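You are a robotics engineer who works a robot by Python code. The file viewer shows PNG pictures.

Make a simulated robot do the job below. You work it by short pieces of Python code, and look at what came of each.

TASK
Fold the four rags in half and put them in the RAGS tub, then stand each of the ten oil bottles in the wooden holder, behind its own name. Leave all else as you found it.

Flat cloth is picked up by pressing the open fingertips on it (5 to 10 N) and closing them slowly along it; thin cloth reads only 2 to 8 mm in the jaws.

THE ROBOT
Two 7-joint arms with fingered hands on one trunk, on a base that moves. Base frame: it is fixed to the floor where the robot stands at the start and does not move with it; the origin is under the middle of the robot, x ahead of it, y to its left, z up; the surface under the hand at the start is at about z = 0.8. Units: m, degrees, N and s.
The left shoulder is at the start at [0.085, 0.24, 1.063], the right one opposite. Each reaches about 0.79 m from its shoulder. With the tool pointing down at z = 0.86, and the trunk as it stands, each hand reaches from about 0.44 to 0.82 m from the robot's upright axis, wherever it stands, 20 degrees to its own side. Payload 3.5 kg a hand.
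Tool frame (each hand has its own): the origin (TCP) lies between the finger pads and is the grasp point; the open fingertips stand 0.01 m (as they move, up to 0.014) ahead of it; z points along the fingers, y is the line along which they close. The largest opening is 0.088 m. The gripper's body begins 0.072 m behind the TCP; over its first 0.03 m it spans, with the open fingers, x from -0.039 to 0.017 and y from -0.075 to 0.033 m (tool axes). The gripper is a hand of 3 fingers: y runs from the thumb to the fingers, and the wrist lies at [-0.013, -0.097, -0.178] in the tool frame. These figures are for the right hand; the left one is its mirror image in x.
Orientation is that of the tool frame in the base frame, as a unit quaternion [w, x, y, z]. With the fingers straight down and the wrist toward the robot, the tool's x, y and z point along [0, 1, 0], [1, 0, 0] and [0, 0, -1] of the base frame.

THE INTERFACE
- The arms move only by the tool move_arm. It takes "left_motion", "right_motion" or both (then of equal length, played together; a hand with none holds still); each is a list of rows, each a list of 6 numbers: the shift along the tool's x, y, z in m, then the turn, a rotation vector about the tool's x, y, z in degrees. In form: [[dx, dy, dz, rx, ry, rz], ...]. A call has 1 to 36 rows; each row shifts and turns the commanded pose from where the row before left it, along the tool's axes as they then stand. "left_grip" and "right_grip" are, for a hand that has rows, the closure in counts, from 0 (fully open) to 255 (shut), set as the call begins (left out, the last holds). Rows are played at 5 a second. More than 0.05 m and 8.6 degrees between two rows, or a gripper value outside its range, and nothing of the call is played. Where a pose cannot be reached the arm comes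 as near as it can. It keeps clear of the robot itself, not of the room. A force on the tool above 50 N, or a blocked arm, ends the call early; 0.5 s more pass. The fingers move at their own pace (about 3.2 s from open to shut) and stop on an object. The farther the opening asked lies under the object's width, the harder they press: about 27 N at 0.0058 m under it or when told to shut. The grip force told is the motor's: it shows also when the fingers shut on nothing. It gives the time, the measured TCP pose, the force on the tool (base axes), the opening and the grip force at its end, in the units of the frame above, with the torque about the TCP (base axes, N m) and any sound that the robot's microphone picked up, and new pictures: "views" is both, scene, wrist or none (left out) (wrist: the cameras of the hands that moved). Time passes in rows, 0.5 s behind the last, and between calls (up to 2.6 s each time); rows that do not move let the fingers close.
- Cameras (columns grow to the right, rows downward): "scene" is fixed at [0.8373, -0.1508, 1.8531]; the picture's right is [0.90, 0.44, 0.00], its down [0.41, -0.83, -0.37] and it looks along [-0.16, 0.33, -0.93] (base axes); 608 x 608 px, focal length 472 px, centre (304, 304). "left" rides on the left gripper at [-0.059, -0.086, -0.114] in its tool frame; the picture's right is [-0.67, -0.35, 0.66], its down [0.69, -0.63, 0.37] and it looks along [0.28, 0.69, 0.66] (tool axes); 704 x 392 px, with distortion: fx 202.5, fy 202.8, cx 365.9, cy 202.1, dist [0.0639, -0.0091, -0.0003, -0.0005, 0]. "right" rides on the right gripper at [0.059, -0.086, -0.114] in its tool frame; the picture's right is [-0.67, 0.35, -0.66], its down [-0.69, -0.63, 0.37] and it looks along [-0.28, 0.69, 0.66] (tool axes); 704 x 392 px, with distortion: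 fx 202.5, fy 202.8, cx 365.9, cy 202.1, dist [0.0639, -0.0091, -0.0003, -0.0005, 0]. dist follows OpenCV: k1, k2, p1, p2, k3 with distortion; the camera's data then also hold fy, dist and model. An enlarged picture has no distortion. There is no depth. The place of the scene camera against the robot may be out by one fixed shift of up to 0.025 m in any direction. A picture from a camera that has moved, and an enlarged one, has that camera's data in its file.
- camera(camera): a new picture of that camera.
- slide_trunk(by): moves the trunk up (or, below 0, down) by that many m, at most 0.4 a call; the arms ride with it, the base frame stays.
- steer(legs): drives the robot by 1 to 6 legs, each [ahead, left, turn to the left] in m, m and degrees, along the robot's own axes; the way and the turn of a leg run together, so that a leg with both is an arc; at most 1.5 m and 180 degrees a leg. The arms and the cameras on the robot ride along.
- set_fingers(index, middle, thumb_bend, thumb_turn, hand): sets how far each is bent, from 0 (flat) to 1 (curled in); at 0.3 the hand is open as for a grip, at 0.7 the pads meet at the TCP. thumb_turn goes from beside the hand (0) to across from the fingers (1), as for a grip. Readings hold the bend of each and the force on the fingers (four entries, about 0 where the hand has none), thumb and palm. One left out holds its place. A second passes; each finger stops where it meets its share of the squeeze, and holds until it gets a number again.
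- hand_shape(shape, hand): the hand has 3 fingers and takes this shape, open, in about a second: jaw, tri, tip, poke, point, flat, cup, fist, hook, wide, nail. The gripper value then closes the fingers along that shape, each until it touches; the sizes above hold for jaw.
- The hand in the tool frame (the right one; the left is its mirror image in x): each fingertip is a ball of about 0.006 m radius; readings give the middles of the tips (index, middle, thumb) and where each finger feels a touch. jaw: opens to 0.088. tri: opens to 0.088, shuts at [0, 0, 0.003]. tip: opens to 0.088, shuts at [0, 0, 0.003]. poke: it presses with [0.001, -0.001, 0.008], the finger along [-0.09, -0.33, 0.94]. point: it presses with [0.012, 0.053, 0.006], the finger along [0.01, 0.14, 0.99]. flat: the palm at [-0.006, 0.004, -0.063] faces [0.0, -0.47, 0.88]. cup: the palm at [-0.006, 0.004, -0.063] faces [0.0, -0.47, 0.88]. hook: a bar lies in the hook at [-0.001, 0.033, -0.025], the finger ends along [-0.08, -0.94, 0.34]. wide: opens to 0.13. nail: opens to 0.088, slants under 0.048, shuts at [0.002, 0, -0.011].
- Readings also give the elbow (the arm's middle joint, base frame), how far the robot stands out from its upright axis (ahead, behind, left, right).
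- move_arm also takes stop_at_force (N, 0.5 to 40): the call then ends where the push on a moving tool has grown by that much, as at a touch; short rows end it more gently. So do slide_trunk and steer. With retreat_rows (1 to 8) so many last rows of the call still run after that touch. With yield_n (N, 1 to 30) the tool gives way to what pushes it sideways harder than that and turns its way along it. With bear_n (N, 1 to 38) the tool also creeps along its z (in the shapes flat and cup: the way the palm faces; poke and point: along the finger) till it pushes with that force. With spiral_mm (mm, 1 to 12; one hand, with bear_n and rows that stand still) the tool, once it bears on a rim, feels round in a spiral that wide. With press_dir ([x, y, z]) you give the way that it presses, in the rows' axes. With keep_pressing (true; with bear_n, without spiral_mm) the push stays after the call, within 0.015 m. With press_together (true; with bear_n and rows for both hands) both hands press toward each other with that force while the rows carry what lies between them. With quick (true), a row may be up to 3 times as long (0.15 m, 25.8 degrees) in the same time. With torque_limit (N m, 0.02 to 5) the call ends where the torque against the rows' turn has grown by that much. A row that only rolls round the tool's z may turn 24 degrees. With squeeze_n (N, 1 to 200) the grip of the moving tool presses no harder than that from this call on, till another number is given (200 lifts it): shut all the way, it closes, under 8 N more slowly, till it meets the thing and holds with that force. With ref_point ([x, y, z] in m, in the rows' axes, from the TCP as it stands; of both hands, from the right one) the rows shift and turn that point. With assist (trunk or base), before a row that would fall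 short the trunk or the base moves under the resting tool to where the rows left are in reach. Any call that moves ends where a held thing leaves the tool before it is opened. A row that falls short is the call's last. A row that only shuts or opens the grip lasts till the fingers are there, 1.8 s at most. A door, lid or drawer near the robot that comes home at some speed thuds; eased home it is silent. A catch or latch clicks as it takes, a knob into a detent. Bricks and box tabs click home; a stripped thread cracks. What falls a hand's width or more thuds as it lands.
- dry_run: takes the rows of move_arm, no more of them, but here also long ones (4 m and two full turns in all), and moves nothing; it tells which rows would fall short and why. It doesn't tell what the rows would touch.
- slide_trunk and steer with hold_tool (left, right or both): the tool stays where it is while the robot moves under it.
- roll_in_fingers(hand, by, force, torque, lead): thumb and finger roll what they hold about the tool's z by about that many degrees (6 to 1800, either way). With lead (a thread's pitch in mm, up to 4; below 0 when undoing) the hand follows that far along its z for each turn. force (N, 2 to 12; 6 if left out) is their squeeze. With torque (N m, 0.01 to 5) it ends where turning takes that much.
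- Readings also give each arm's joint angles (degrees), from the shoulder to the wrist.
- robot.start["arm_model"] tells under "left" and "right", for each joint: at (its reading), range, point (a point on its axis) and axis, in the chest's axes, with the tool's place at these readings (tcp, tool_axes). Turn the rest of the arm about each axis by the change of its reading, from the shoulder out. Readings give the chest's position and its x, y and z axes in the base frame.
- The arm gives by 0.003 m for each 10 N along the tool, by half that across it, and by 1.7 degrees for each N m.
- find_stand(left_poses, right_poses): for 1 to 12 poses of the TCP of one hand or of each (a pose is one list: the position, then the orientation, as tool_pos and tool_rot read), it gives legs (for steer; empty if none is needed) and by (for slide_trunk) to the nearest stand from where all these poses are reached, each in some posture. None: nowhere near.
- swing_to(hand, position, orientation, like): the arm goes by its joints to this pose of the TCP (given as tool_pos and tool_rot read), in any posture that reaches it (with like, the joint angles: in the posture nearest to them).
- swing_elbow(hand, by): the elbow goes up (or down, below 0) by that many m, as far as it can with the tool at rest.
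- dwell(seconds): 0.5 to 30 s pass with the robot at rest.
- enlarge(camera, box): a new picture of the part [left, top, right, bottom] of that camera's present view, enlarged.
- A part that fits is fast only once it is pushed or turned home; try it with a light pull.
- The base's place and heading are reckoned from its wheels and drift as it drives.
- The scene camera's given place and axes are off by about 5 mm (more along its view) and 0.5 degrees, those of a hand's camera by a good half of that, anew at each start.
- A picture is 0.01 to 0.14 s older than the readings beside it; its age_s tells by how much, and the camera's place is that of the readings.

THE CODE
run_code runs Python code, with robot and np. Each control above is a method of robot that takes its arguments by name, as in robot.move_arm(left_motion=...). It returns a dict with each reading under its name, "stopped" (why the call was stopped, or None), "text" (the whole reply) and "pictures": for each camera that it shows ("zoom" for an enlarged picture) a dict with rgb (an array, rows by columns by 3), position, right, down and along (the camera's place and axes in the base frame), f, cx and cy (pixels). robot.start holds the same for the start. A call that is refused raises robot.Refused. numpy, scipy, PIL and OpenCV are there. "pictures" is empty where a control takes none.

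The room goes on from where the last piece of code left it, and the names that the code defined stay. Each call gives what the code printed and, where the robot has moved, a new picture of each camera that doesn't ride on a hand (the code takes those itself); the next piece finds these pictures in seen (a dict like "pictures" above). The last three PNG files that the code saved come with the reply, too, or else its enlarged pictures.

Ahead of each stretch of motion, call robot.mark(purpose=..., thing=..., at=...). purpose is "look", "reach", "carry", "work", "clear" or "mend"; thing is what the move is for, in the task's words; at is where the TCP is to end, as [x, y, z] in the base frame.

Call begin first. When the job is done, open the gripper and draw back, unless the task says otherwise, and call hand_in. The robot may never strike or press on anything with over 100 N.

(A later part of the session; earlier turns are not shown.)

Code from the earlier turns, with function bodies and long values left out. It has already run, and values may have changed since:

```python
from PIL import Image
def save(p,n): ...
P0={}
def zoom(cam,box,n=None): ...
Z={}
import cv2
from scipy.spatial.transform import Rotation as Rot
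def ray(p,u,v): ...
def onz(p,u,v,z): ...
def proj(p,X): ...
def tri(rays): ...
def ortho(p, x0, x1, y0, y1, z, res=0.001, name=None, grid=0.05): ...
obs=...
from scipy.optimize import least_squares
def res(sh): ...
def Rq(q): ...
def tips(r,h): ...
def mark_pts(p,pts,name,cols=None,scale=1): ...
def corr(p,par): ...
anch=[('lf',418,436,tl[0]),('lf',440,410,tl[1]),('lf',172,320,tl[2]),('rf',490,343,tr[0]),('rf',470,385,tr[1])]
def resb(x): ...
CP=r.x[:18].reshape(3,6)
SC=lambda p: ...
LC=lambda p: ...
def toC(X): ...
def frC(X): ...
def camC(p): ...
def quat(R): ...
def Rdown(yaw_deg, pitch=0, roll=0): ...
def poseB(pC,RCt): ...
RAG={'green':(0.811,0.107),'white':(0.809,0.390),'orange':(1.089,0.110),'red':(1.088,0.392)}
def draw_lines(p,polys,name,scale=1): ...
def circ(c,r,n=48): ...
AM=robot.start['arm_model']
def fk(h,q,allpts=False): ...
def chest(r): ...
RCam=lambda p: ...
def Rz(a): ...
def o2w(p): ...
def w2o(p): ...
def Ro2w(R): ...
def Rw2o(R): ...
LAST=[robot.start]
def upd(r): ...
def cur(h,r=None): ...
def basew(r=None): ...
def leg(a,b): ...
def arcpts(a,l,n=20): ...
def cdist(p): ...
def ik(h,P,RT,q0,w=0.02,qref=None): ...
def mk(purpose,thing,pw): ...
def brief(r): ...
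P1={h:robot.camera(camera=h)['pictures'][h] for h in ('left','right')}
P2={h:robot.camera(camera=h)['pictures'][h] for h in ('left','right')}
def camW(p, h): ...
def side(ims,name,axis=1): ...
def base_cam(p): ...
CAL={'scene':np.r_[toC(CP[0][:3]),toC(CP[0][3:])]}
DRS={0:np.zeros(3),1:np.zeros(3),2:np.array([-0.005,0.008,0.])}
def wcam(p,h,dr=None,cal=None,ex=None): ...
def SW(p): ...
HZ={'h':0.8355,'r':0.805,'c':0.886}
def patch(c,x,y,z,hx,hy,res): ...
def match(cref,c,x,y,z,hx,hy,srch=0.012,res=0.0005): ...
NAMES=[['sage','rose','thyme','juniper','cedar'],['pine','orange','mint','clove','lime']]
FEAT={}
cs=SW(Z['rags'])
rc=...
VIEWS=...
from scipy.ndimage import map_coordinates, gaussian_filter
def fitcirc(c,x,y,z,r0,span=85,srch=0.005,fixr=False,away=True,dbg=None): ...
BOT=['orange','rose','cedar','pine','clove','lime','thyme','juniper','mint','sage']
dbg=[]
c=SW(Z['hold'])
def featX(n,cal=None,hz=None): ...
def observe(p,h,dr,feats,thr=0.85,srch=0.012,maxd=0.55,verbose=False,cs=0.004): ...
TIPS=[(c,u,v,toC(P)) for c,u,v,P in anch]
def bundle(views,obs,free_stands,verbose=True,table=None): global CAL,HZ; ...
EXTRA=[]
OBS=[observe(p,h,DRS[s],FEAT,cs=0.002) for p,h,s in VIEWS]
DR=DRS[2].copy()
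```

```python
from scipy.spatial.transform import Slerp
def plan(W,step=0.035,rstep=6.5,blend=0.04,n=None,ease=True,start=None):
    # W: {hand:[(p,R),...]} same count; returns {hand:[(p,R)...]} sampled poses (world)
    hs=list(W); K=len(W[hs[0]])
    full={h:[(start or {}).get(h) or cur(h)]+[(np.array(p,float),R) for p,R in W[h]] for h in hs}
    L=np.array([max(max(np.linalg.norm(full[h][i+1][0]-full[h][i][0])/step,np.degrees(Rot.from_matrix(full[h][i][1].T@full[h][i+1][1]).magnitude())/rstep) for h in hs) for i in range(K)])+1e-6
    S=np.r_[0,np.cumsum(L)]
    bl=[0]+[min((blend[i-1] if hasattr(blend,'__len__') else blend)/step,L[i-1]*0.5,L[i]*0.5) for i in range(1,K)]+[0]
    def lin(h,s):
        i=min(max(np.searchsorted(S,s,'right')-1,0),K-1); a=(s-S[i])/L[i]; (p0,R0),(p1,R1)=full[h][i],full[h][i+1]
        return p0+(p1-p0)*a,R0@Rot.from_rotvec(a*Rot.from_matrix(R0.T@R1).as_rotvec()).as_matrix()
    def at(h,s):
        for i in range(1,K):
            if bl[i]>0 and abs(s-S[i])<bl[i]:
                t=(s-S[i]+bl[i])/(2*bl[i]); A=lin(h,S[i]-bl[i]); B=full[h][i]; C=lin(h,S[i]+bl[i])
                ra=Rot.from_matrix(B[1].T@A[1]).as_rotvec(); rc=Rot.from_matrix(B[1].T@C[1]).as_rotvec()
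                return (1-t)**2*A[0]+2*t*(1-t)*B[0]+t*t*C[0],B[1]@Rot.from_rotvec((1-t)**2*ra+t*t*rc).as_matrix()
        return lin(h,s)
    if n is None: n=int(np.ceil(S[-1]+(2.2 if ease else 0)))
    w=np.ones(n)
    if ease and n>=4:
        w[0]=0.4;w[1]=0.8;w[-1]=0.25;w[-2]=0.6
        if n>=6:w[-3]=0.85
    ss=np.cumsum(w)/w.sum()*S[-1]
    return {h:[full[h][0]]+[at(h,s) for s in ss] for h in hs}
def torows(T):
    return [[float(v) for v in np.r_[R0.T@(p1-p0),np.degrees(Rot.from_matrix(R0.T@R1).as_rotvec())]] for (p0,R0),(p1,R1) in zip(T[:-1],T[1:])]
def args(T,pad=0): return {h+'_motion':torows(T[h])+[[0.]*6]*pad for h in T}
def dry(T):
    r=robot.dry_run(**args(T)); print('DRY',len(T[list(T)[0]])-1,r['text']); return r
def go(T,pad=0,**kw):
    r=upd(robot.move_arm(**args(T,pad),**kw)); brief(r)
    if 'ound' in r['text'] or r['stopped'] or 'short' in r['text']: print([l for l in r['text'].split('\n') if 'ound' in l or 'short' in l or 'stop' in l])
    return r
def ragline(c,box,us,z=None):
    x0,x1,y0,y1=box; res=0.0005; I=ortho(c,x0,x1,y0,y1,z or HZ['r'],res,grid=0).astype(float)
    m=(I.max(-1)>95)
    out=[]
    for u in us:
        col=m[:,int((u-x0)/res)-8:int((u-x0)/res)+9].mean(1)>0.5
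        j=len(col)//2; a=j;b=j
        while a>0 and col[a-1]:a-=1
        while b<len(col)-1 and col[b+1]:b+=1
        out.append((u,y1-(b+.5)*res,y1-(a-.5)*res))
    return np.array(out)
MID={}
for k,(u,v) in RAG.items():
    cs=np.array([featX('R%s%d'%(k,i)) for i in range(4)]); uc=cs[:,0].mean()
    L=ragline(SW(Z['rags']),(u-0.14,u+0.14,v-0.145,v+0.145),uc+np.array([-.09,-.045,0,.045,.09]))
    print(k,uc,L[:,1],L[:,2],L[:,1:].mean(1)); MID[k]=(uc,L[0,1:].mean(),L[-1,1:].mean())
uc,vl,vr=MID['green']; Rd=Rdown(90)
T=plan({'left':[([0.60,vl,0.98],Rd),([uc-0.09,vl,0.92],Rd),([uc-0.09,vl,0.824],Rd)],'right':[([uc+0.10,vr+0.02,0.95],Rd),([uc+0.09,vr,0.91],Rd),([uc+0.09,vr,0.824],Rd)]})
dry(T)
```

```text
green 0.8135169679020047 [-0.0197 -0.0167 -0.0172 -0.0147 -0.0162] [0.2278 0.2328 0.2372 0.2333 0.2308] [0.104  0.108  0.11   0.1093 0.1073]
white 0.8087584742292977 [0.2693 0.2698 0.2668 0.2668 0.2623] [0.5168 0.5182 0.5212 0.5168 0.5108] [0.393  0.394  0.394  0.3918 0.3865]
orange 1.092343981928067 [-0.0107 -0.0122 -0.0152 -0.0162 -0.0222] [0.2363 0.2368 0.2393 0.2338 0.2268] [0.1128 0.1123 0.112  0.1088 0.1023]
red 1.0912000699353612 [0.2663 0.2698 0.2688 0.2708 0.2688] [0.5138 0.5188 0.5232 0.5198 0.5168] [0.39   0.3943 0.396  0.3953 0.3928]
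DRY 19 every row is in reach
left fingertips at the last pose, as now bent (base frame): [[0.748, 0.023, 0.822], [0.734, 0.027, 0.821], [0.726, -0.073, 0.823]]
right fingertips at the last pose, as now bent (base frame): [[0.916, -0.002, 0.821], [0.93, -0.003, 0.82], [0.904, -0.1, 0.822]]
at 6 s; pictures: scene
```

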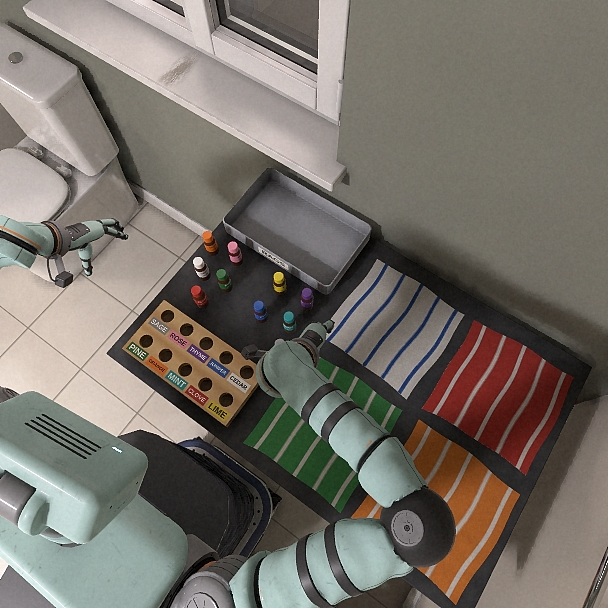

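```python
def hands(r,name='h.png'):
    ps=r['pictures']; side([ps[h]['rgb'] for h in ('left','right') if h in ps],name,0)
mk('reach','green rag',[uc+0.09,vr,0.815])
r=go(T,left_grip=50,right_grip=50,views='wrist'); hands(r)
for h in ('left','right'): print(r[h+'_fingertips'],r[h+'_joint angles'])
```

```text
t 10.9 stopped None base [ 0.6171 -0.3208 91.3335] travel [-0.154, 0.3]
  left [0.724  0.1024 0.8242] F [1.5, 1.5, 2.6] w 0.069 gf 0.1 elb [0.43   0.0673 1.003 ]
  right [0.9047 0.1071 0.8237] F [-0.8, 1.4, 0.8] w 0.069 gf 0.0 elb [ 1.1312 -0.1168  1.146 ]
[[-0.005, 0.0408, 0.0033], [0.0089, 0.0411, 0.0032], [0.0003, -0.0422, 0.0014]] [90.7, 12.8, -76.8, 104.9, 84.7, -127.0, 149.4]
[[0.0047, 0.0413, 0.0027], [-0.0095, 0.0413, 0.0033], [0.0007, -0.0417, 0.0012]] [96.1, 98.6, -108.1, 142.6, -164.2, 61.7, -105.4]
at 11 s; pictures: scene, h.png
```

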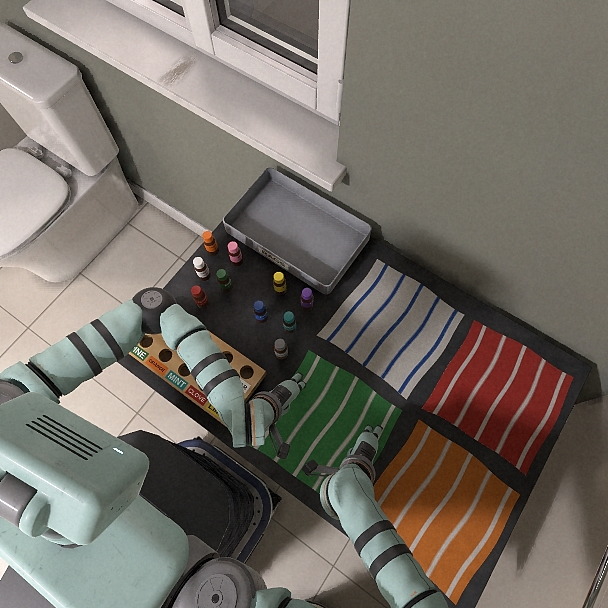

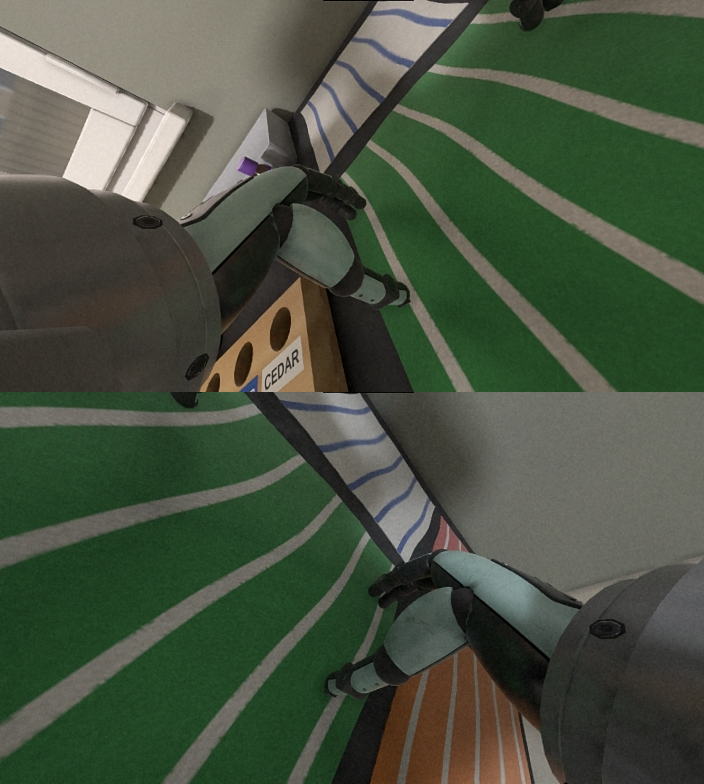

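```python
def fing(r,hs=('left','right')):
    for h in hs: print(' ',h,'ff',r[h+'_finger forces'],'tips',np.array(r[h+'_fingertips']).tolist())
rows=[[0,0,0.004,-0.6,0,0],[0,0,0.003,-0.6,0,0]]+[[0.]*6]*5
r=upd(robot.move_arm(left_motion=rows,right_motion=rows,bear_n=7,views='wrist')); brief(r); fing(r); print(r['text']); hands(r)
```

```text
t 12.5 stopped None base [ 0.6171 -0.3208 91.3335] travel [-0.154, 0.3]
  left [0.724  0.1025 0.8156] F [0.4, 0.2, 1.8] w 0.069 gf 0.0 elb [0.4303 0.0653 0.998 ]
  right [0.9051 0.107  0.8108] F [0.5, 0.5, -0.3] w 0.069 gf 0.1 elb [ 1.1488 -0.1422  1.071 ]
  left ff [0.0, 0.1, 0.0, 0.1, 0.0, 0.0] tips [[-0.005, 0.0408, 0.0033], [0.0089, 0.0411, 0.0032], [0.0003, -0.0422, 0.0014]]
  right ff [0.0, 0.0, 0.0, 0.0, 0.0, 0.0] tips [[0.0047, 0.0413, 0.0027], [-0.0095, 0.0413, 0.0033], [0.0007, -0.0417, 0.0012]]
time: 12.5
left_tool_pos: [0.7347, -0.024, 0.8156]
left_tool_rot: [0.002, 0.086, 0.996, 0.01]
left_force: [0.4, 0.2, 1.8]
left_mean force: [0.35, 0.71, 2.04]
left_moment: [-0.06, 0.07, 0.12]
left_grip_width: 0.069
left_finger_force: 0.0
left_shape: jaw
left_bend: [0.38, 0.38, 0.39, 0.98]
left_finger forces: [0.0, 0.1, 0.0, 0.1, 0.0, 0.0]
left_fingertips: [[-0.005, 0.0408, 0.0033], [0.0089, 0.0411, 0.0032], [0.0003, -0.0422, 0.0014]]
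left_joint angles: [89.9, 12.5, -78.1, 104.8, 82.3, -126.4, 149.7]
left_elbow: [0.439, -0.011, 0.998]
right_tool_pos: [0.914, -0.0502, 0.8108]
right_tool_rot: [-0.002, 0.085, 0.996, 0.01]
right_force: [0.5, 0.5, -0.3]
right_mean force: [0.38, 1.35, 1.37]
right_moment: [0.08, 0.0, 0.19]
right_grip_width: 0.069
right_finger_force: 0.1
right_shape: jaw
right_bend: [0.38, 0.38, 0.39, 0.99]
right_finger forces: [0.0, 0.0, 0.0, 0.0, 0.0, 0.0]
right_fingertips: [[0.0047, 0.0413, 0.0027], [-0.0095, 0.0413, 0.0033], [0.0007, -0.0417, 0.0012]]
right_joint angles: [35.8, 92.6, -42.3, 141.2, -164.3, 72.0, -121.0]
right_elbow: [1.112, -0.337, 1.071]
right hand out of reach, approached as far as the arm can: row 5 (row 5: joint 5 at its end (1 is at the shoulder); short by 0.0 m and 0.0 degrees)
left joints allow a turn about the tool's z of: [210.0, -20.0]
right joints allow a turn about the tool's z of: [0.0, -40.0]
trunk travel left (down, up): [-0.154, 0.3]
robot x, y, heading: [0.5578, -0.4232, 81.6]
stands out: [0.48, 0.26, 0.3, 0.6]
chest position: [0.5688, -0.3817, 1.0757]
chest axes: [[0.1446, 0.9608, -0.2365], [-0.9888, 0.149, 0.0011], [0.0363, 0.2337, 0.9716]]
at 12 s; pictures: scene, h.png
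```

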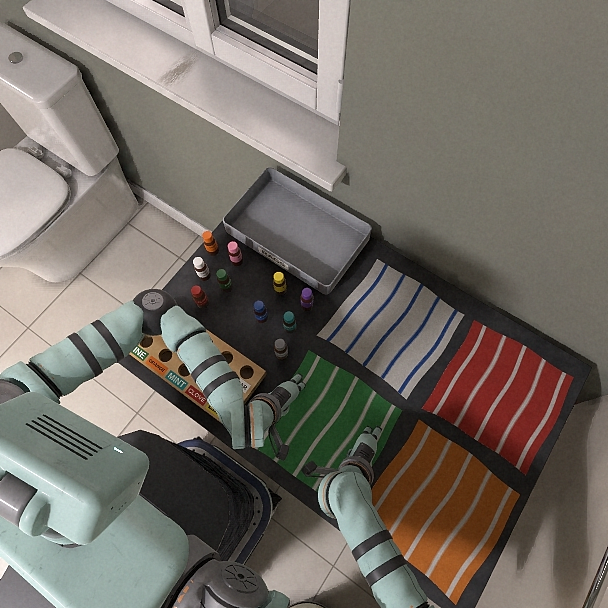

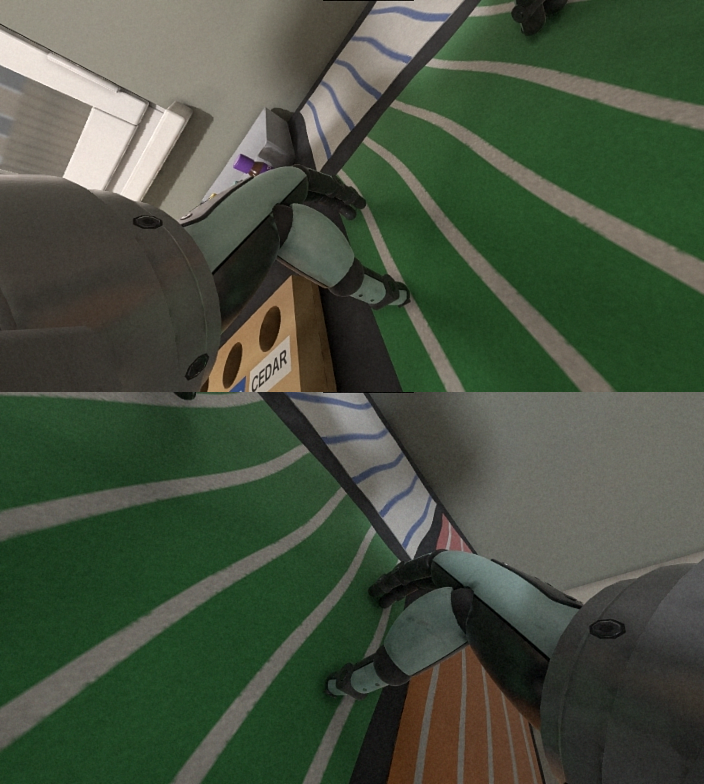

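```python
AX={h:np.array(AM[h]['axis'])/np.linalg.norm(AM[h]['axis'],axis=1)[:,None] for h in AM}
PT={h:np.array(AM[h]['point']) for h in AM}; AT={h:np.array(AM[h]['at']) for h in AM}; RNG={h:np.array(AM[h]['range']) for h in AM}
def rod(a,t):
    K=np.array([[0,-a[2],a[1]],[a[2],0,-a[0]],[-a[1],a[0],0]]); return np.eye(3)+np.sin(t)*K+(1-np.cos(t))*K@K
def orth(M): U,_,V=np.linalg.svd(M); return U@V
TA={h:orth(np.array(AM[h]['tool_axes']).T) for h in AM}
def fkj(h,q):
    R=np.eye(3); t=np.zeros(3); pts=[]; ax=[]
    for i in range(7):
        p=PT[h][i]; pts.append(R@p+t); ax.append(R@AX[h][i])
        Ri=rod(AX[h][i],np.radians(q[i]-AT[h][i])); t=R@(p-Ri@p)+t; R=R@Ri
    P=R@np.array(AM[h]['tcp'])+t; pts=np.array(pts); ax=np.array(ax)
    J=np.vstack([np.cross(ax,P-pts).T,ax.T]); return P,R@TA[h],pts,J
def rv(R):
    v=np.array([R[2,1]-R[1,2],R[0,2]-R[2,0],R[1,0]-R[0,1]])/2; s=np.linalg.norm(v); c=(np.trace(R)-1)/2
    return v*(np.arctan2(s,c)/s) if s>1e-9 else v
def solve(h,q,P,RT,it=30,lim=False):
    q=np.array(q,float)
    for _ in range(it):
        p,R,pts,J=fkj(h,q); e=np.r_[P-p,0.2*rv(RT@R.T)]; J=J.copy(); J[3:]*=0.2
        if np.linalg.norm(e)<1e-5: break
        dq=np.degrees(J.T@np.linalg.solve(J@J.T+1e-5*np.eye(6),e)); m=np.abs(dq).max()
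        q+=dq*min(1,15/m)
    return q,np.linalg.norm(e)
def chestw(r=None):
    r=r or LAST[0]; cp,cR=chest(r); return o2w(cp),Ro2w(orth(cR))
def margin(h,q): return np.minimum(q-RNG[h][:,0],RNG[h][:,1]-q)
def selfmotion(h,q0,pw,Rw,ch=None,n=40,stepd=6):
    cp,cR=ch or chestw(); P=cR.T@(np.array(pw)-cp); RT=cR.T@Rw
    q,e=solve(h,q0,P,RT); out=[]
    if e>1e-3: return []
    for sgn in (-1,1):
        qq=q.copy(); prev=None; part=[]
        for k in range(n):
            _,_,pts,J=fkj(h,qq); part.append((qq.copy(),cp+cR@pts[3]))
            nv=np.linalg.svd(J)[2][-1]
            if prev is None: nv=nv*np.sign(nv[np.abs(nv).argmax()])*sgn
            elif nv@prev<0: nv=-nv
            prev=nv; qq,e=solve(h,qq+nv*stepd,P,RT,5)
            if margin(h,qq).min()<-25: break
        out=part[::-1]+out if sgn<0 else out+part[1:]
    return out
for z_ in (0.808,1.0):
    print('z',z_)
    for q,el in selfmotion('right',LAST[0]['right_joint angles'],[0.9047,0.107,z_],Rdown(90,1.2),stepd=12): print(np.round(q),el,round(margin('right',q).min()))
```

```text
z 0.808
[ 140.   70. -168.  140. -189.   51.  -55.] [ 1.0362 -0.0299  1.2429] -25
[ 138.   75. -164.  140. -185.   52.  -63.] [ 1.0577 -0.0428  1.2297] -21
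[ 134.   81. -159.  140. -181.   53.  -71.] [ 1.0764 -0.0555  1.2149] -17
[ 130.   85. -153.  140. -178.   55.  -79.] [ 1.092  -0.0675  1.1997] -14
[ 125.   89. -146.  141. -176.   56.  -85.] [ 1.1043 -0.078   1.1851] -12
[ 118.   92. -138.  141. -174.   58.  -90.] [ 1.1135 -0.0867  1.172 ] -10
[ 111.   94. -130.  141. -173.   59.  -94.] [ 1.1204 -0.0939  1.1606] -9
[ 104.   95. -121.  142. -172.   61.  -98.] [ 1.1257 -0.0998  1.1508] -8
[  97.   96. -112.  142. -171.   62. -100.] [ 1.13   -0.1048  1.1419] -7
[  89.   97. -104.  142. -170.   63. -103.] [ 1.1335 -0.1092  1.1338] -6
[  81.   97.  -95.  142. -169.   64. -105.] [ 1.1365 -0.1133  1.1259] -5
[  74.   97.  -86.  142. -168.   65. -108.] [ 1.1392 -0.1172  1.1181] -4
[  66.   97.  -77.  142. -167.   66. -110.] [ 1.1417 -0.1212  1.1101] -3
[  58.   96.  -68.  142. -166.   68. -112.] [ 1.1441 -0.1252  1.1014] -2
[  51.   95.  -60.  142. -165.   69. -115.] [ 1.1463 -0.1296  1.0916] -1
[  43.   94.  -51.  141. -165.   71. -118.] [ 1.1485 -0.1345  1.0802] -1
[  36.   92.  -43.  141. -165.   73. -122.] [ 1.1503 -0.1401  1.0664] -1
[  30.   89.  -35.  141. -165.   76. -126.] [ 1.1516 -0.1466  1.0492] -1
[  24.   85.  -27.  140. -166.   79. -131.] [ 1.1516 -0.154   1.0281] -2
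[  20.   80.  -21.  140. -167.   83. -137.] [ 1.1493 -0.1621  1.0032] -3
[  16.   75.  -15.  140. -169.   88. -144.] [ 1.1439 -0.1702  0.9758] -5
[  14.   69.  -11.  140. -171.   92. -152.] [ 1.135  -0.1776  0.9474] -7
[  13.   63.   -7.  140. -174.   97. -159.] [ 1.1226 -0.1841  0.9194] -10
[  12.   57.   -4.  139. -178.  102. -167.] [ 1.107  -0.1893  0.8928] -14
[  12.   51.   -1.  139. -182.  107. -174.] [ 1.0887 -0.1932  0.8681] -18
[  12.   44.    1.  139. -186.  112. -182.] [ 1.0679 -0.1957  0.8458] -22
z 1.0
[ 188.  111. -161.  140. -128.   81. -140.] [ 1.1382 -0.1774  1.1741] -18
[ 179.  111. -152.  140. -128.   81. -140.] [ 1.1382 -0.1774  1.1748] -9
[ 171.  111. -144.  141. -128.   81. -140.] [ 1.1383 -0.1772  1.1753] -1
[ 163.  111. -135.  141. -127.   81. -140.] [ 1.1384 -0.1771  1.1756] 3
[ 154.  111. -126.  141. -127.   80. -140.] [ 1.1385 -0.177   1.1759] 3
[ 146.  111. -118.  142. -126.   80. -140.] [ 1.1386 -0.1769  1.1761] 2
[ 138.  111. -109.  142. -125.   80. -140.] [ 1.1387 -0.1768  1.1763] 2
[ 130.  111. -100.  142. -125.   80. -140.] [ 1.1387 -0.1768  1.1764] 2
[ 122.  111.  -92.  142. -124.   80. -140.] [ 1.1387 -0.1768  1.1766] 2
[ 113.  111.  -83.  142. -123.   80. -140.] [ 1.1387 -0.1769  1.1767] 2
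[ 105.  111.  -74.  142. -122.   80. -139.] [ 1.1386 -0.1769  1.1767] 2
[  97.  111.  -66.  142. -122.   80. -139.] [ 1.1385 -0.1771  1.1768] 2
[  89.  111.  -57.  142. -121.   80. -139.] [ 1.1383 -0.1772  1.1769] 2
[  80.  111.  -48.  141. -120.   79. -139.] [ 1.1382 -0.1774  1.1769] 3
[  72.  111.  -40.  141. -120.   79. -139.] [ 1.138  -0.1777  1.177 ] 3
[  64.  111.  -31.  140. -119.   79. -139.] [ 1.1377 -0.178   1.1771] 4
[  55.  111.  -22.  140. -119.   79. -139.] [ 1.1374 -0.1784  1.1774] 4
[  47.  111.  -14.  139. -118.   79. -139.] [ 1.1369 -0.179   1.1782] 5
[  38.  112.   -6.  139. -118.   78. -139.] [ 1.1355 -0.1805  1.1814] 5
[  36.  113.   -3.  138. -117.   76. -138.] [ 1.1336 -0.1825  1.1862] 6
[  33.  117.   -2.  138. -114.   71. -136.] [ 1.1263 -0.1889  1.2031] 6
[  31.  123.   -3.  138. -109.   63. -133.] [ 1.1115 -0.1983  1.2301] 6
[  29.  130.   -5.  138. -105.   55. -131.] [ 1.0929 -0.2064  1.2562] 6
[  27.  136.   -6.  138. -100.   47. -128.] [ 1.0709 -0.2127  1.2805] 6
[  26.  143.   -8.  138.  -95.   39. -127.] [ 1.046  -0.2172  1.3023] 4
[  24.  149.   -9.  138.  -89.   31. -126.] [ 1.0193 -0.2196  1.3209] -2
[  22.  155.  -11.  138.  -82.   24. -128.] [ 0.9928 -0.2202  1.3355] -8
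[  21.  160.  -12.  137.  -74.   18. -131.] [ 0.9698 -0.2195  1.3454] -13
[  20.  164.  -13.  137.  -66.   14. -137.] [ 0.9526 -0.2182  1.3514] -17
[  19.  166.  -14.  137.  -57.   11. -143.] [ 0.9403 -0.217   1.3549] -19
[  19.  168.  -15.  137.  -48.    9. -151.] [ 0.9315 -0.2159  1.3571] -21
[  18.  169.  -15.  137.  -39.    8. -159.] [ 0.9247 -0.215   1.3586] -22
[  18.  171.  -15.  137.  -30.    8. -167.] [ 0.9192 -0.2142  1.3597] -24
[  18.  171.  -16.  137.  -22.    7. -175.] [ 0.9145 -0.2135  1.3606] -24
at 12 s; pictures: none, as the robot has not moved
```

```python
def best(h,q0,pw,Rw,ch=None,**k):
    sm=selfmotion(h,q0,pw,Rw,ch,**k)
    if not sm: return None
    i=int(np.argmax([margin(h,q).min() for q,e in sm])); return np.round(sm[i][0]),sm[i][1],round(margin(h,sm[i][0]).min(),1)
qr=LAST[0]['right_joint angles']
for du,yaw,roll in [(0,90,0),(0.005,90,0),(0,98,0),(0,82,0),(0,75,0),(0,90,5),(0,90,-5),(0,82,-3),(0,82,3)]:
    cp,cR=chestw(); Rw=Rdown(yaw,1.2,roll); pw=[0.9047+du,0.107,0.806]
    q,e=solve('right',qr,cR.T@(np.array(pw)-cp),cR.T@Rw)
    print(du,yaw,roll,np.round(q),best('right',qr,pw,Rw,n=10))
```

```text
0 90 0 [  36.   92.  -43.  141. -165.   73. -122.] (array([  36.,   92.,  -43.,  141., -165.,   73., -122.]), array([ 1.1503, -0.1399,  1.0648]), np.float64(-1.2))
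0.005 90 0 [  35.   93.  -42.  140. -164.   71. -121.] (array([  32.,   91.,  -38.,  140., -164.,   72., -123.]), array([ 1.152 , -0.1465,  1.0621]), np.float64(-0.3))
0 98 0 [  35.   94.  -42.  139. -159.   62. -126.] (array([  22.,   88.,  -26.,  139., -159.,   68., -135.]), array([ 1.1546, -0.1609,  1.0431]), np.float64(5.3))
0 82 0 [  38.   88.  -44.  142. -171.   84. -119.] (array([  49.,   91.,  -56.,  142., -170.,   81., -113.]), array([ 1.1444, -0.121 ,  1.0733]), np.float64(-6.2))
0 75 0 [  40.   85.  -45.  142. -175.   94. -117.] (array([  69.,   91.,  -79.,  143., -173.,   85., -102.]), array([ 1.1339, -0.0962,  1.0957]), np.float64(-9.1))
0 90 5 [  32.   94.  -40.  140. -161.   63. -117.] (array([  22.,   90.,  -28.,  139., -160.,   67., -123.]), array([ 1.1551, -0.1611,  1.0511]), np.float64(3.9))
0 90 -5 [  40.   88.  -46.  142. -170.   83. -127.] (array([  51.,   91.,  -58.,  142., -170.,   80., -121.]), array([ 1.1435, -0.1183,  1.0751]), np.float64(-6.1))
0 82 -3 [  41.   86.  -46.  142. -173.   90. -122.] (array([  62.,   91.,  -71.,  143., -172.,   84., -111.]), array([ 1.1375, -0.1036,  1.0873]), np.float64(-8.2))
0 82 3 [  36.   90.  -42.  141. -168.   78. -115.] (array([  39.,   91.,  -46.,  142., -168.,   77., -113.]), array([ 1.1489, -0.1352,  1.0656]), np.float64(-4.0))
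at 12 s; pictures: none, as the robot has not moved
```

```python
rl=[[0,0,0.003,0,0,0],[0,0,0.002,0,0,0]]+[[0.]*6]*6
rr=[[0,0,0,0,0,-4],[0,0,0,0,0,-3]]+[[0.]*6]*6
r=upd(robot.move_arm(left_motion=rl,right_motion=rr,bear_n=7,views='wrist')); brief(r); fing(r); print(r['text']); hands(r)
```

```text
t 14.4 stopped None base [ 0.6171 -0.3208 91.3335] travel [-0.154, 0.3]
  left [0.7232 0.1025 0.8101] F [0.0, -0.2, 6.8] w 0.0687 gf 0.0 elb [0.4295 0.0642 0.994 ]
  right [0.9047 0.1071 0.8099] F [-1.3, 0.0, 5.9] w 0.0717 gf 0.1 elb [ 1.1496 -0.1471  1.08  ]
  left ff [0.0, 0.0, 0.1, 0.0, 0.0, 0.1] tips [[-0.005, 0.0408, 0.0033], [0.0089, 0.0411, 0.0032], [0.0003, -0.0422, 0.0014]]
  right ff [0.0, 0.1, 0.1, 0.0, 0.1, 0.1] tips [[0.0047, 0.0413, 0.0027], [-0.0095, 0.0413, 0.0033], [-0.0008, -0.0421, 0.0028]]
time: 14.4
left_tool_pos: [0.7339, -0.0239, 0.8101]
left_tool_rot: [0.003, 0.086, 0.996, 0.009]
left_force: [0.0, -0.2, 6.8]
left_mean force: [0.47, 0.05, 5.56]
left_moment: [-0.22, 0.0, 0.28]
left_grip_width: 0.0687
left_finger_force: 0.0
left_shape: jaw
left_bend: [0.38, 0.38, 0.39, 0.98]
left_finger forces: [0.0, 0.0, 0.1, 0.0, 0.0, 0.1]
left_fingertips: [[-0.005, 0.0408, 0.0033], [0.0089, 0.0411, 0.0032], [0.0003, -0.0422, 0.0014]]
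left_joint angles: [89.1, 12.5, -78.5, 104.4, 81.1, -125.5, 149.0]
left_elbow: [0.438, -0.012, 0.994]
right_tool_pos: [0.9136, -0.0501, 0.8099]
right_tool_rot: [0.0, 0.027, 1.0, 0.008]
right_force: [-1.3, 0.0, 5.9]
right_mean force: [-0.41, 0.86, 7.45]
right_moment: [-0.14, 0.08, 0.11]
right_grip_width: 0.0717
right_finger_force: 0.1
right_shape: jaw
right_bend: [0.38, 0.38, 0.37, 0.99]
right_finger forces: [0.0, 0.1, 0.1, 0.0, 0.1, 0.1]
right_fingertips: [[0.0047, 0.0413, 0.0027], [-0.0095, 0.0413, 0.0033], [-0.0008, -0.0421, 0.0028]]
right_joint angles: [34.9, 94.7, -42.3, 139.8, -159.4, 63.4, -125.0]
right_elbow: [1.112, -0.342, 1.08]
left joints allow a turn about the tool's z of: [220.0, -10.0]
right joints allow a turn about the tool's z of: [0.0, -30.0]
trunk travel left (down, up): [-0.154, 0.3]
robot x, y, heading: [0.5578, -0.4232, 81.6]
stands out: [0.48, 0.26, 0.3, 0.6]
chest position: [0.568, -0.3825, 1.0759]
chest axes: [[0.1446, 0.961, -0.2356], [-0.9888, 0.1489, 0.0005], [0.0355, 0.2329, 0.9719]]
at 14 s; pictures: scene, h.png
```

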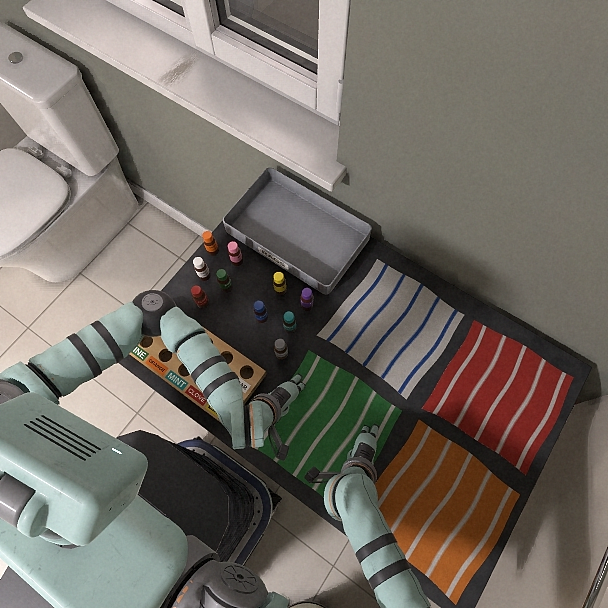

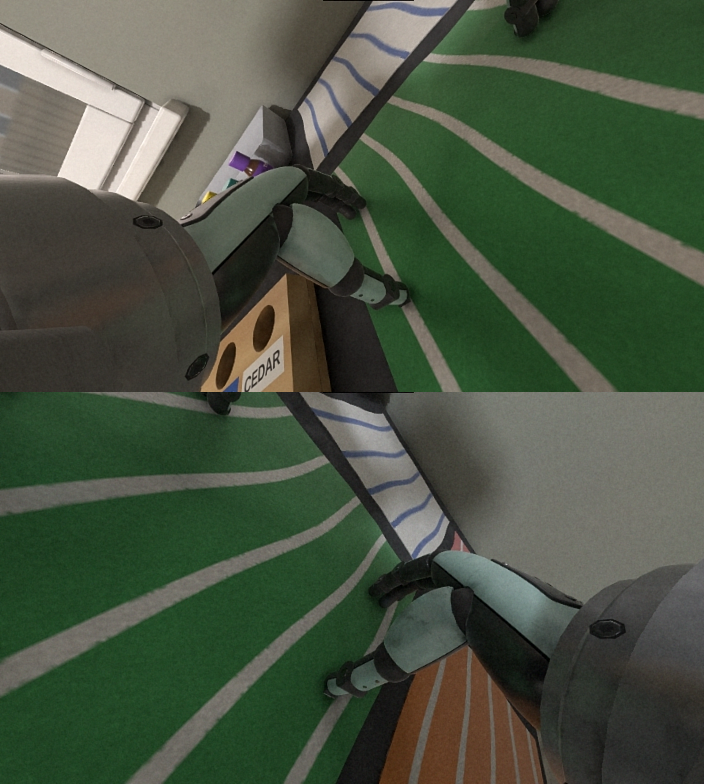

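```python
mk('work','green rag',cur('right')[0])
rows=[[0.]*6]*14
r=upd(robot.move_arm(left_motion=rows,right_motion=rows,left_grip=255,right_grip=255,bear_n=7,views='wrist')); brief(r); fing(r); hands(r)
Z['t']=zoom('scene',[235,335,415,515],'a.png')
```

```text
t 18.6 stopped stopped in row 3 (left hand): the held thing left the tool; the commanded pose is now the measured one base [ 0.6171 -0.3208 91.3335] travel [-0.155, 0.3]
  left [0.7239 0.1032 0.8114] F [1.3, 2.3, 5.8] w 0.0 gf 0.0 elb [0.4293 0.0652 0.995 ]
  right [0.9051 0.108  0.8108] F [1.5, -1.1, 1.3] w 0.0 gf 26.7 elb [ 1.1499 -0.1491  1.082 ]
  left ff [0.0, 0.0, 0.1, 0.0, 0.0, 0.0] tips [[-0.0049, -0.0002, 0.0023], [0.0094, -0.0027, 0.0033], [0.0012, -0.0114, 0.0028]]
  right ff [0.0, 0.0, 0.1, 0.0, 0.0, 0.0] tips [[0.0045, -0.003, 0.002], [-0.0089, -0.007, 0.0002], [-0.0009, -0.0053, -0.0008]]
at 19 s; pictures: scene, h.png, a.png
```

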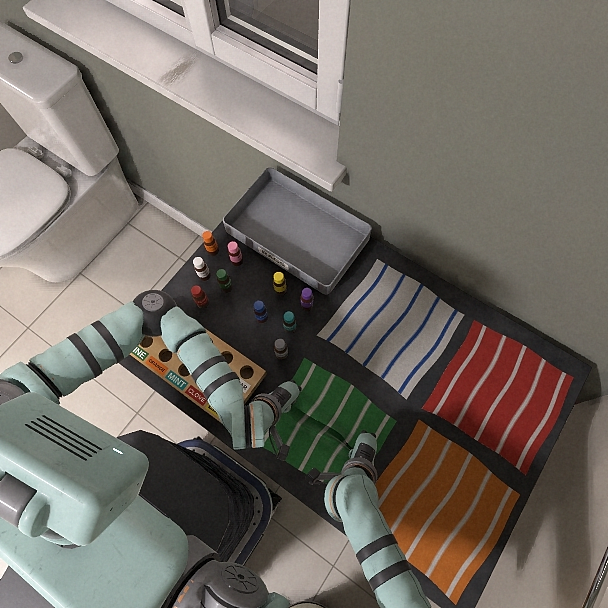

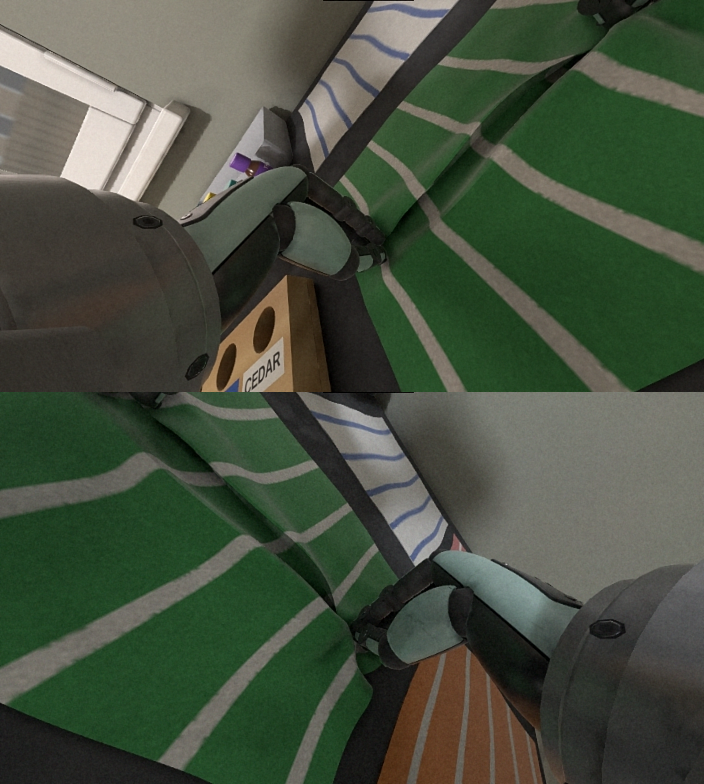

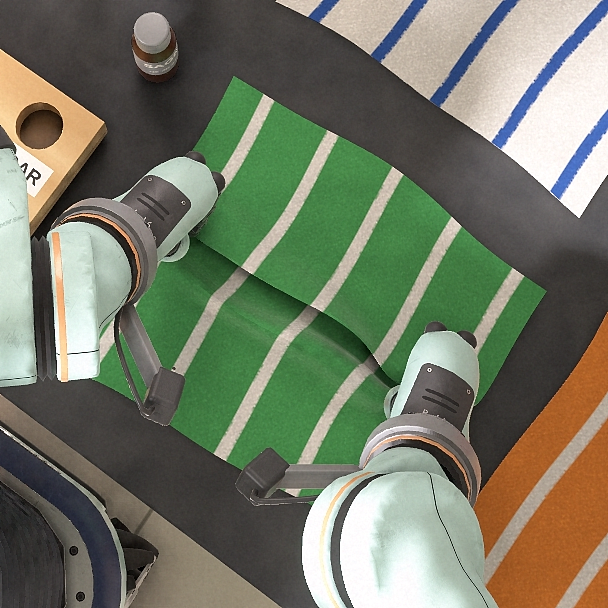

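```python
print(r['text'])
zl=zoom('left',[310,195,470,305],'a.png'); zr=zoom('right',[280,180,440,300],'b.png')
zs=zoom('scene',[235,335,415,515]); ortho(SW(zs),0.65,0.98,-0.06,0.27,HZ['r'],0.0005,'c.png',grid=0.02)
```

```text
time: 18.6
left_tool_pos: [0.7347, -0.0233, 0.8114]
left_tool_rot: [0.002, 0.086, 0.996, 0.011]
left_force: [1.3, 2.3, 5.8]
left_mean force: [1.18, 0.46, 2.18]
left_moment: [-0.12, -0.01, 0.07]
left_grip_width: 0.0
left_finger_force: 0.0
left_shape: jaw
left_bend: [0.71, 0.72, 0.67, 1.0]
left_finger forces: [0.0, 0.0, 0.1, 0.0, 0.0, 0.0]
left_fingertips: [[-0.0049, -0.0002, 0.0023], [0.0094, -0.0027, 0.0033], [0.0012, -0.0114, 0.0028]]
left_joint angles: [89.3, 12.4, -78.5, 104.4, 81.2, -125.8, 149.2]
left_elbow: [0.438, -0.011, 0.995]
right_tool_pos: [0.9142, -0.0492, 0.8108]
right_tool_rot: [0.0, 0.023, 1.0, 0.012]
right_force: [1.5, -1.1, 1.3]
right_mean force: [0.49, 2.11, 9.67]
right_moment: [0.11, 0.14, 0.12]
right_grip_width: 0.0
right_finger_force: 26.7
right_shape: jaw
right_bend: [0.72, 0.74, 0.65, 1.0]
right_finger forces: [0.0, 0.0, 0.1, 0.0, 0.0, 0.0]
right_fingertips: [[0.0045, -0.003, 0.002], [-0.0089, -0.007, 0.0002], [-0.0009, -0.0053, -0.0008]]
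right_joint angles: [34.6, 95.0, -42.1, 139.9, -159.7, 62.6, -124.7]
right_elbow: [1.112, -0.344, 1.082]
left joints allow a turn about the tool's z of: [220.0, -10.0]
right joints allow a turn about the tool's z of: [0.0, -30.0]
trunk travel left (down, up): [-0.155, 0.3]
robot x, y, heading: [0.5578, -0.4232, 81.6]
stands out: [0.46, 0.26, 0.3, 0.6]
chest position: [0.5686, -0.3822, 1.0759]
chest axes: [[0.1445, 0.961, -0.2359], [-0.9888, 0.149, 0.001], [0.0361, 0.2331, 0.9718]]
stopped in row 3 (left hand): the held thing left the tool; the commanded pose is now the measured one
at 19 s; pictures: a.png, b.png, c.png
```

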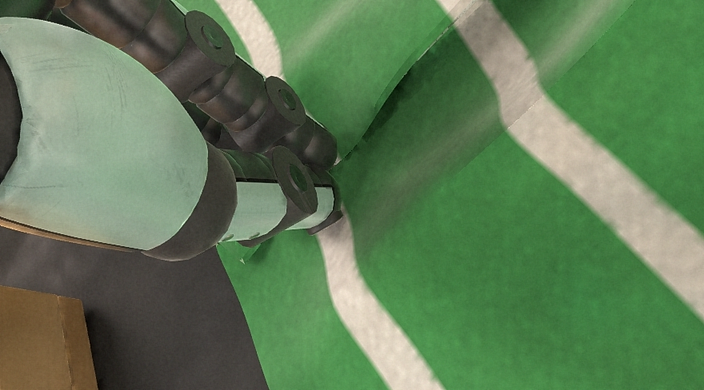

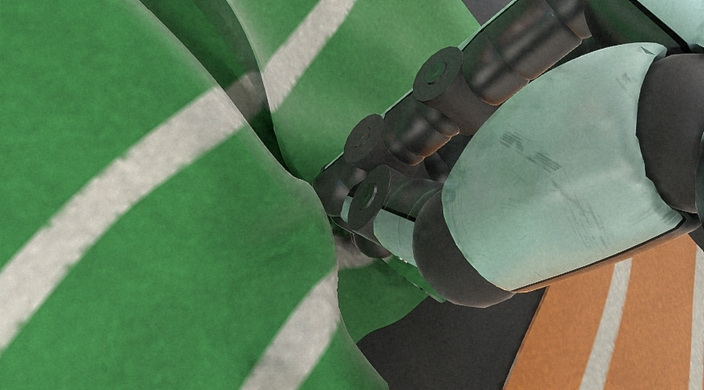

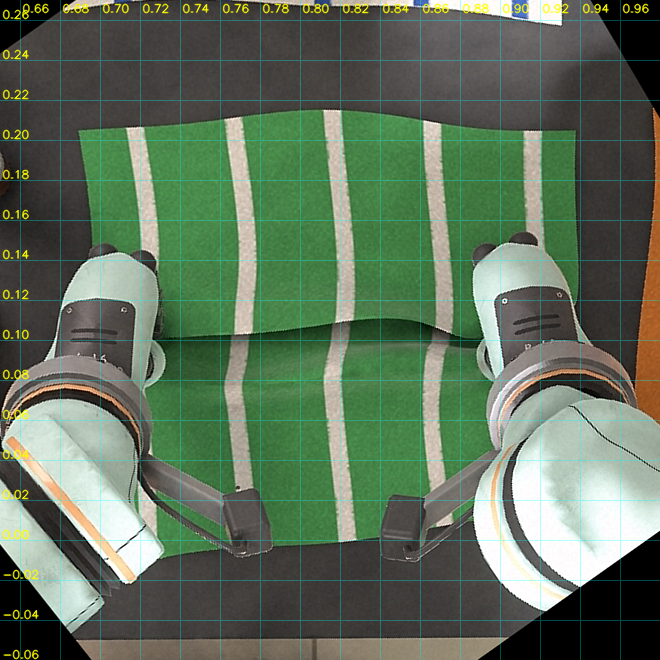

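```python
def bright(a,g=0.6): return (255*(np.asarray(a)/255.)**g).astype(np.uint8)
zl=zoom('left',[330,220,430,290]); zr=zoom('right',[315,200,415,290])
side([bright(zl['rgb']),bright(zr['rgb'])],'a.png',0)
zl2=zoom('left',[560,0,680,70]); zr2=zoom('right',[90,0,210,70])
side([bright(zl2['rgb']),bright(zr2['rgb'])],'b.png',0)
```

```text
at 19 s; pictures: a.png, b.png
```

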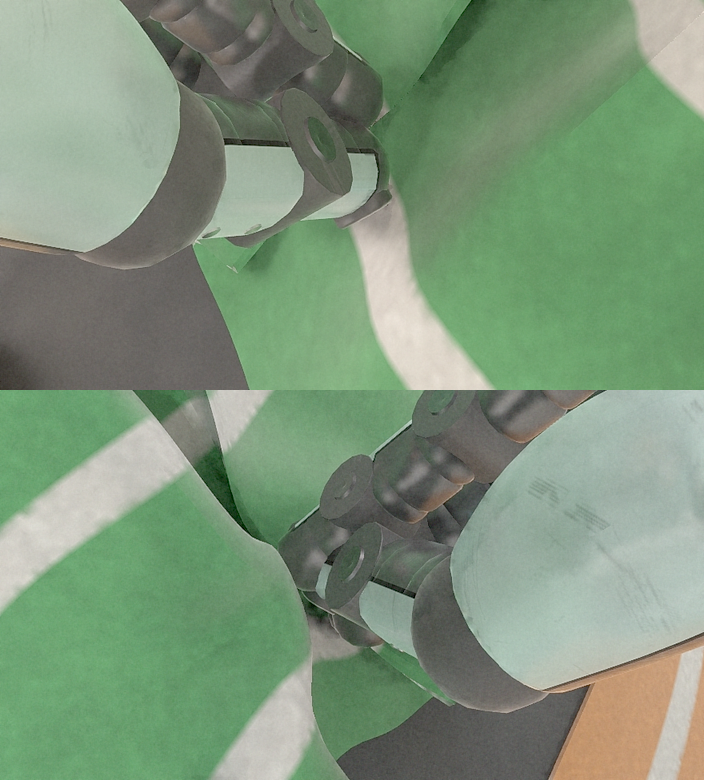

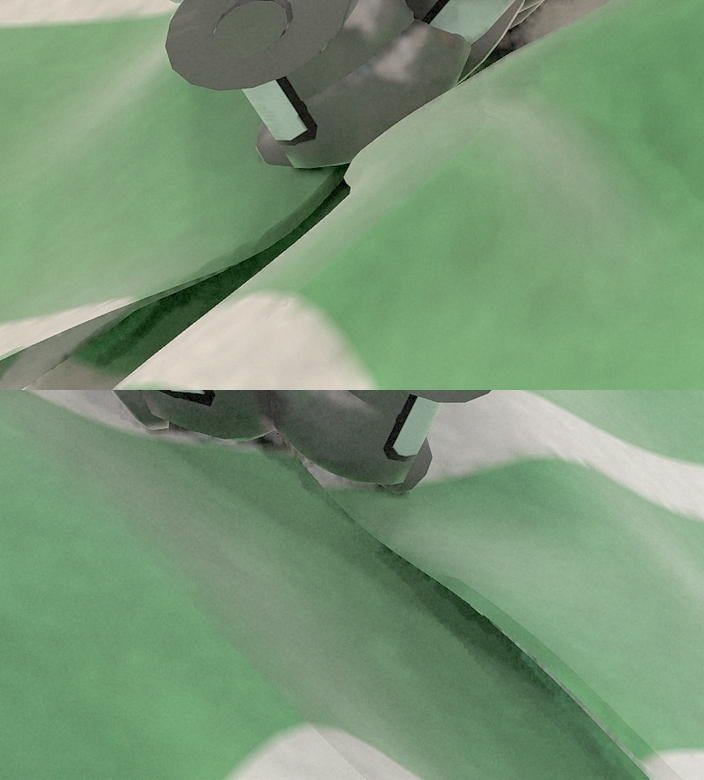

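```python
mk('carry','green rag',cur('right')[0]+[0,0,0.022])
rows=[[0,0,-0.003,0,0,0],[0,0,-0.006,0,0,0],[0,0,-0.007,0,0,0],[0,0,-0.006,0,0,0]]
r=upd(robot.move_arm(left_motion=rows,right_motion=rows,left_grip=255,right_grip=255,views='wrist')); brief(r); fing(r); hands(r)
zl=zoom('left',[310,195,470,305]); zr=zoom('right',[280,180,440,300]); side([bright(zl['rgb']),bright(zr['rgb'])],'a.png',0)
```

```text
t 21.1 stopped None base [ 0.6171 -0.3208 91.3335] travel [-0.155, 0.3]
  left [0.724  0.1028 0.8314] F [0.9, 0.4, 0.2] w 0.0 gf 2.6 elb [0.4308 0.0685 1.01  ]
  right [0.9038 0.1068 0.8322] F [1.9, 1.7, 1.5] w 0.0015 gf 18.5 elb [ 1.1493 -0.1512  1.099 ]
  left ff [0.0, 0.0, 0.0, 0.0, 0.0, 0.0] tips [[-0.0062, 0.0025, 0.0032], [0.01, 0.0014, 0.002], [0.0013, -0.0014, 0.0007]]
  right ff [0.0, 0.0, 0.0, 0.1, 0.0, 0.1] tips [[0.0033, -0.0048, 0.0002], [-0.0092, 0.0013, 0.0031], [-0.0033, -0.0028, -0.0019]]
at 22 s; pictures: scene, h.png, a.png
```

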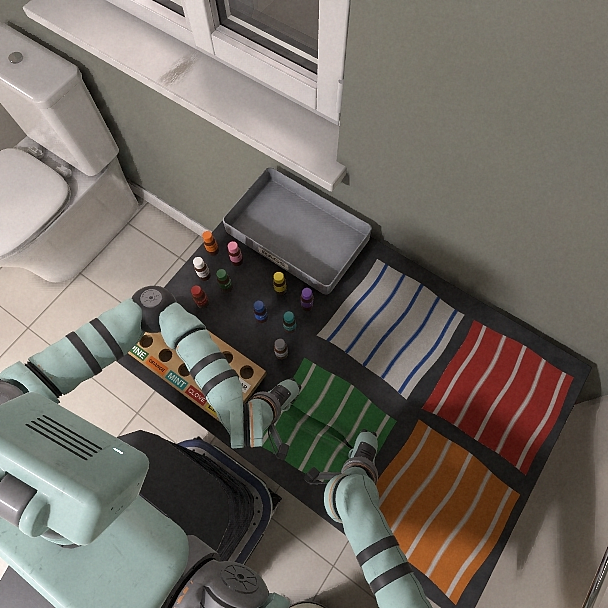

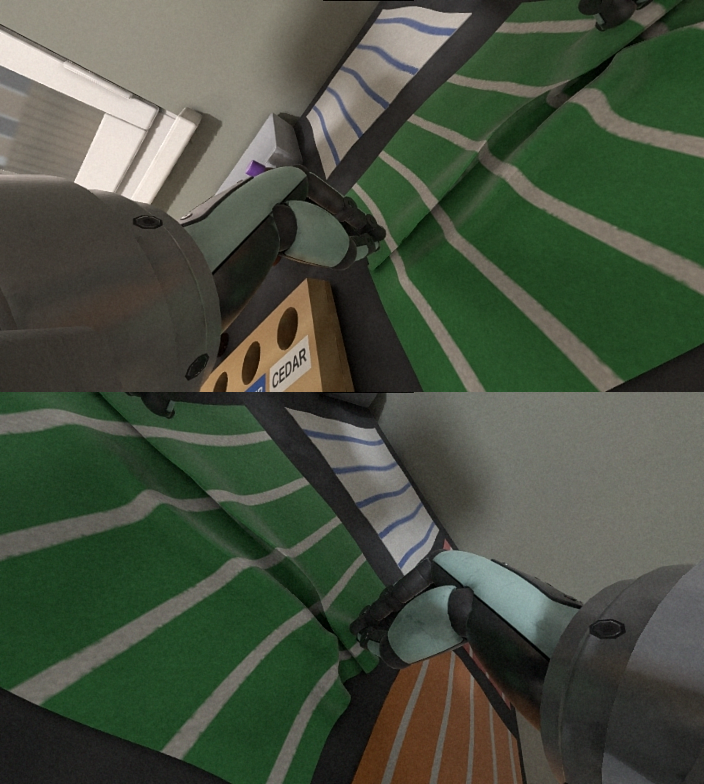

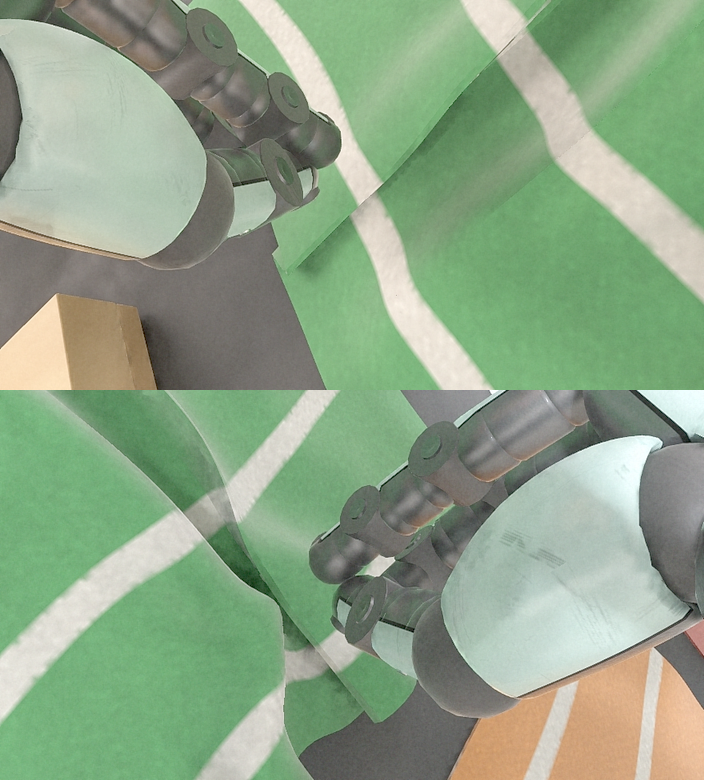

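```python
def views3(box,z,res=0.0005,name='a.png',grid=0.02,zbox=None):
    x0,x1,y0,y1=box
    q=proj(SW(P0['scene']),np.array([[x,y,z] for x in (x0,x1) for y in (y0,y1)])); lo=np.maximum(q.min(0),0); hi=np.minimum(q.max(0),608)
    zs=zoom('scene',[int(lo[0]),int(lo[1]),int(hi[0]),int(hi[1])]); cs=[SW(zs)]
    for h in ('left','right'): cs.append(wcam(robot.camera(camera=h)['pictures'][h],h))
    ims=[]
    for c in cs:
        ortho(c,x0,x1,y0,y1,z,res,'tmp.png',grid=grid); ims.append(np.array(Image.open('tmp.png')))
    import os; os.remove('tmp.png')
    side(ims,name); return cs
cs=views3((0.66,0.97,-0.04,0.25),0.802,0.0006)
```

```text
at 22 s; pictures: a.png
```

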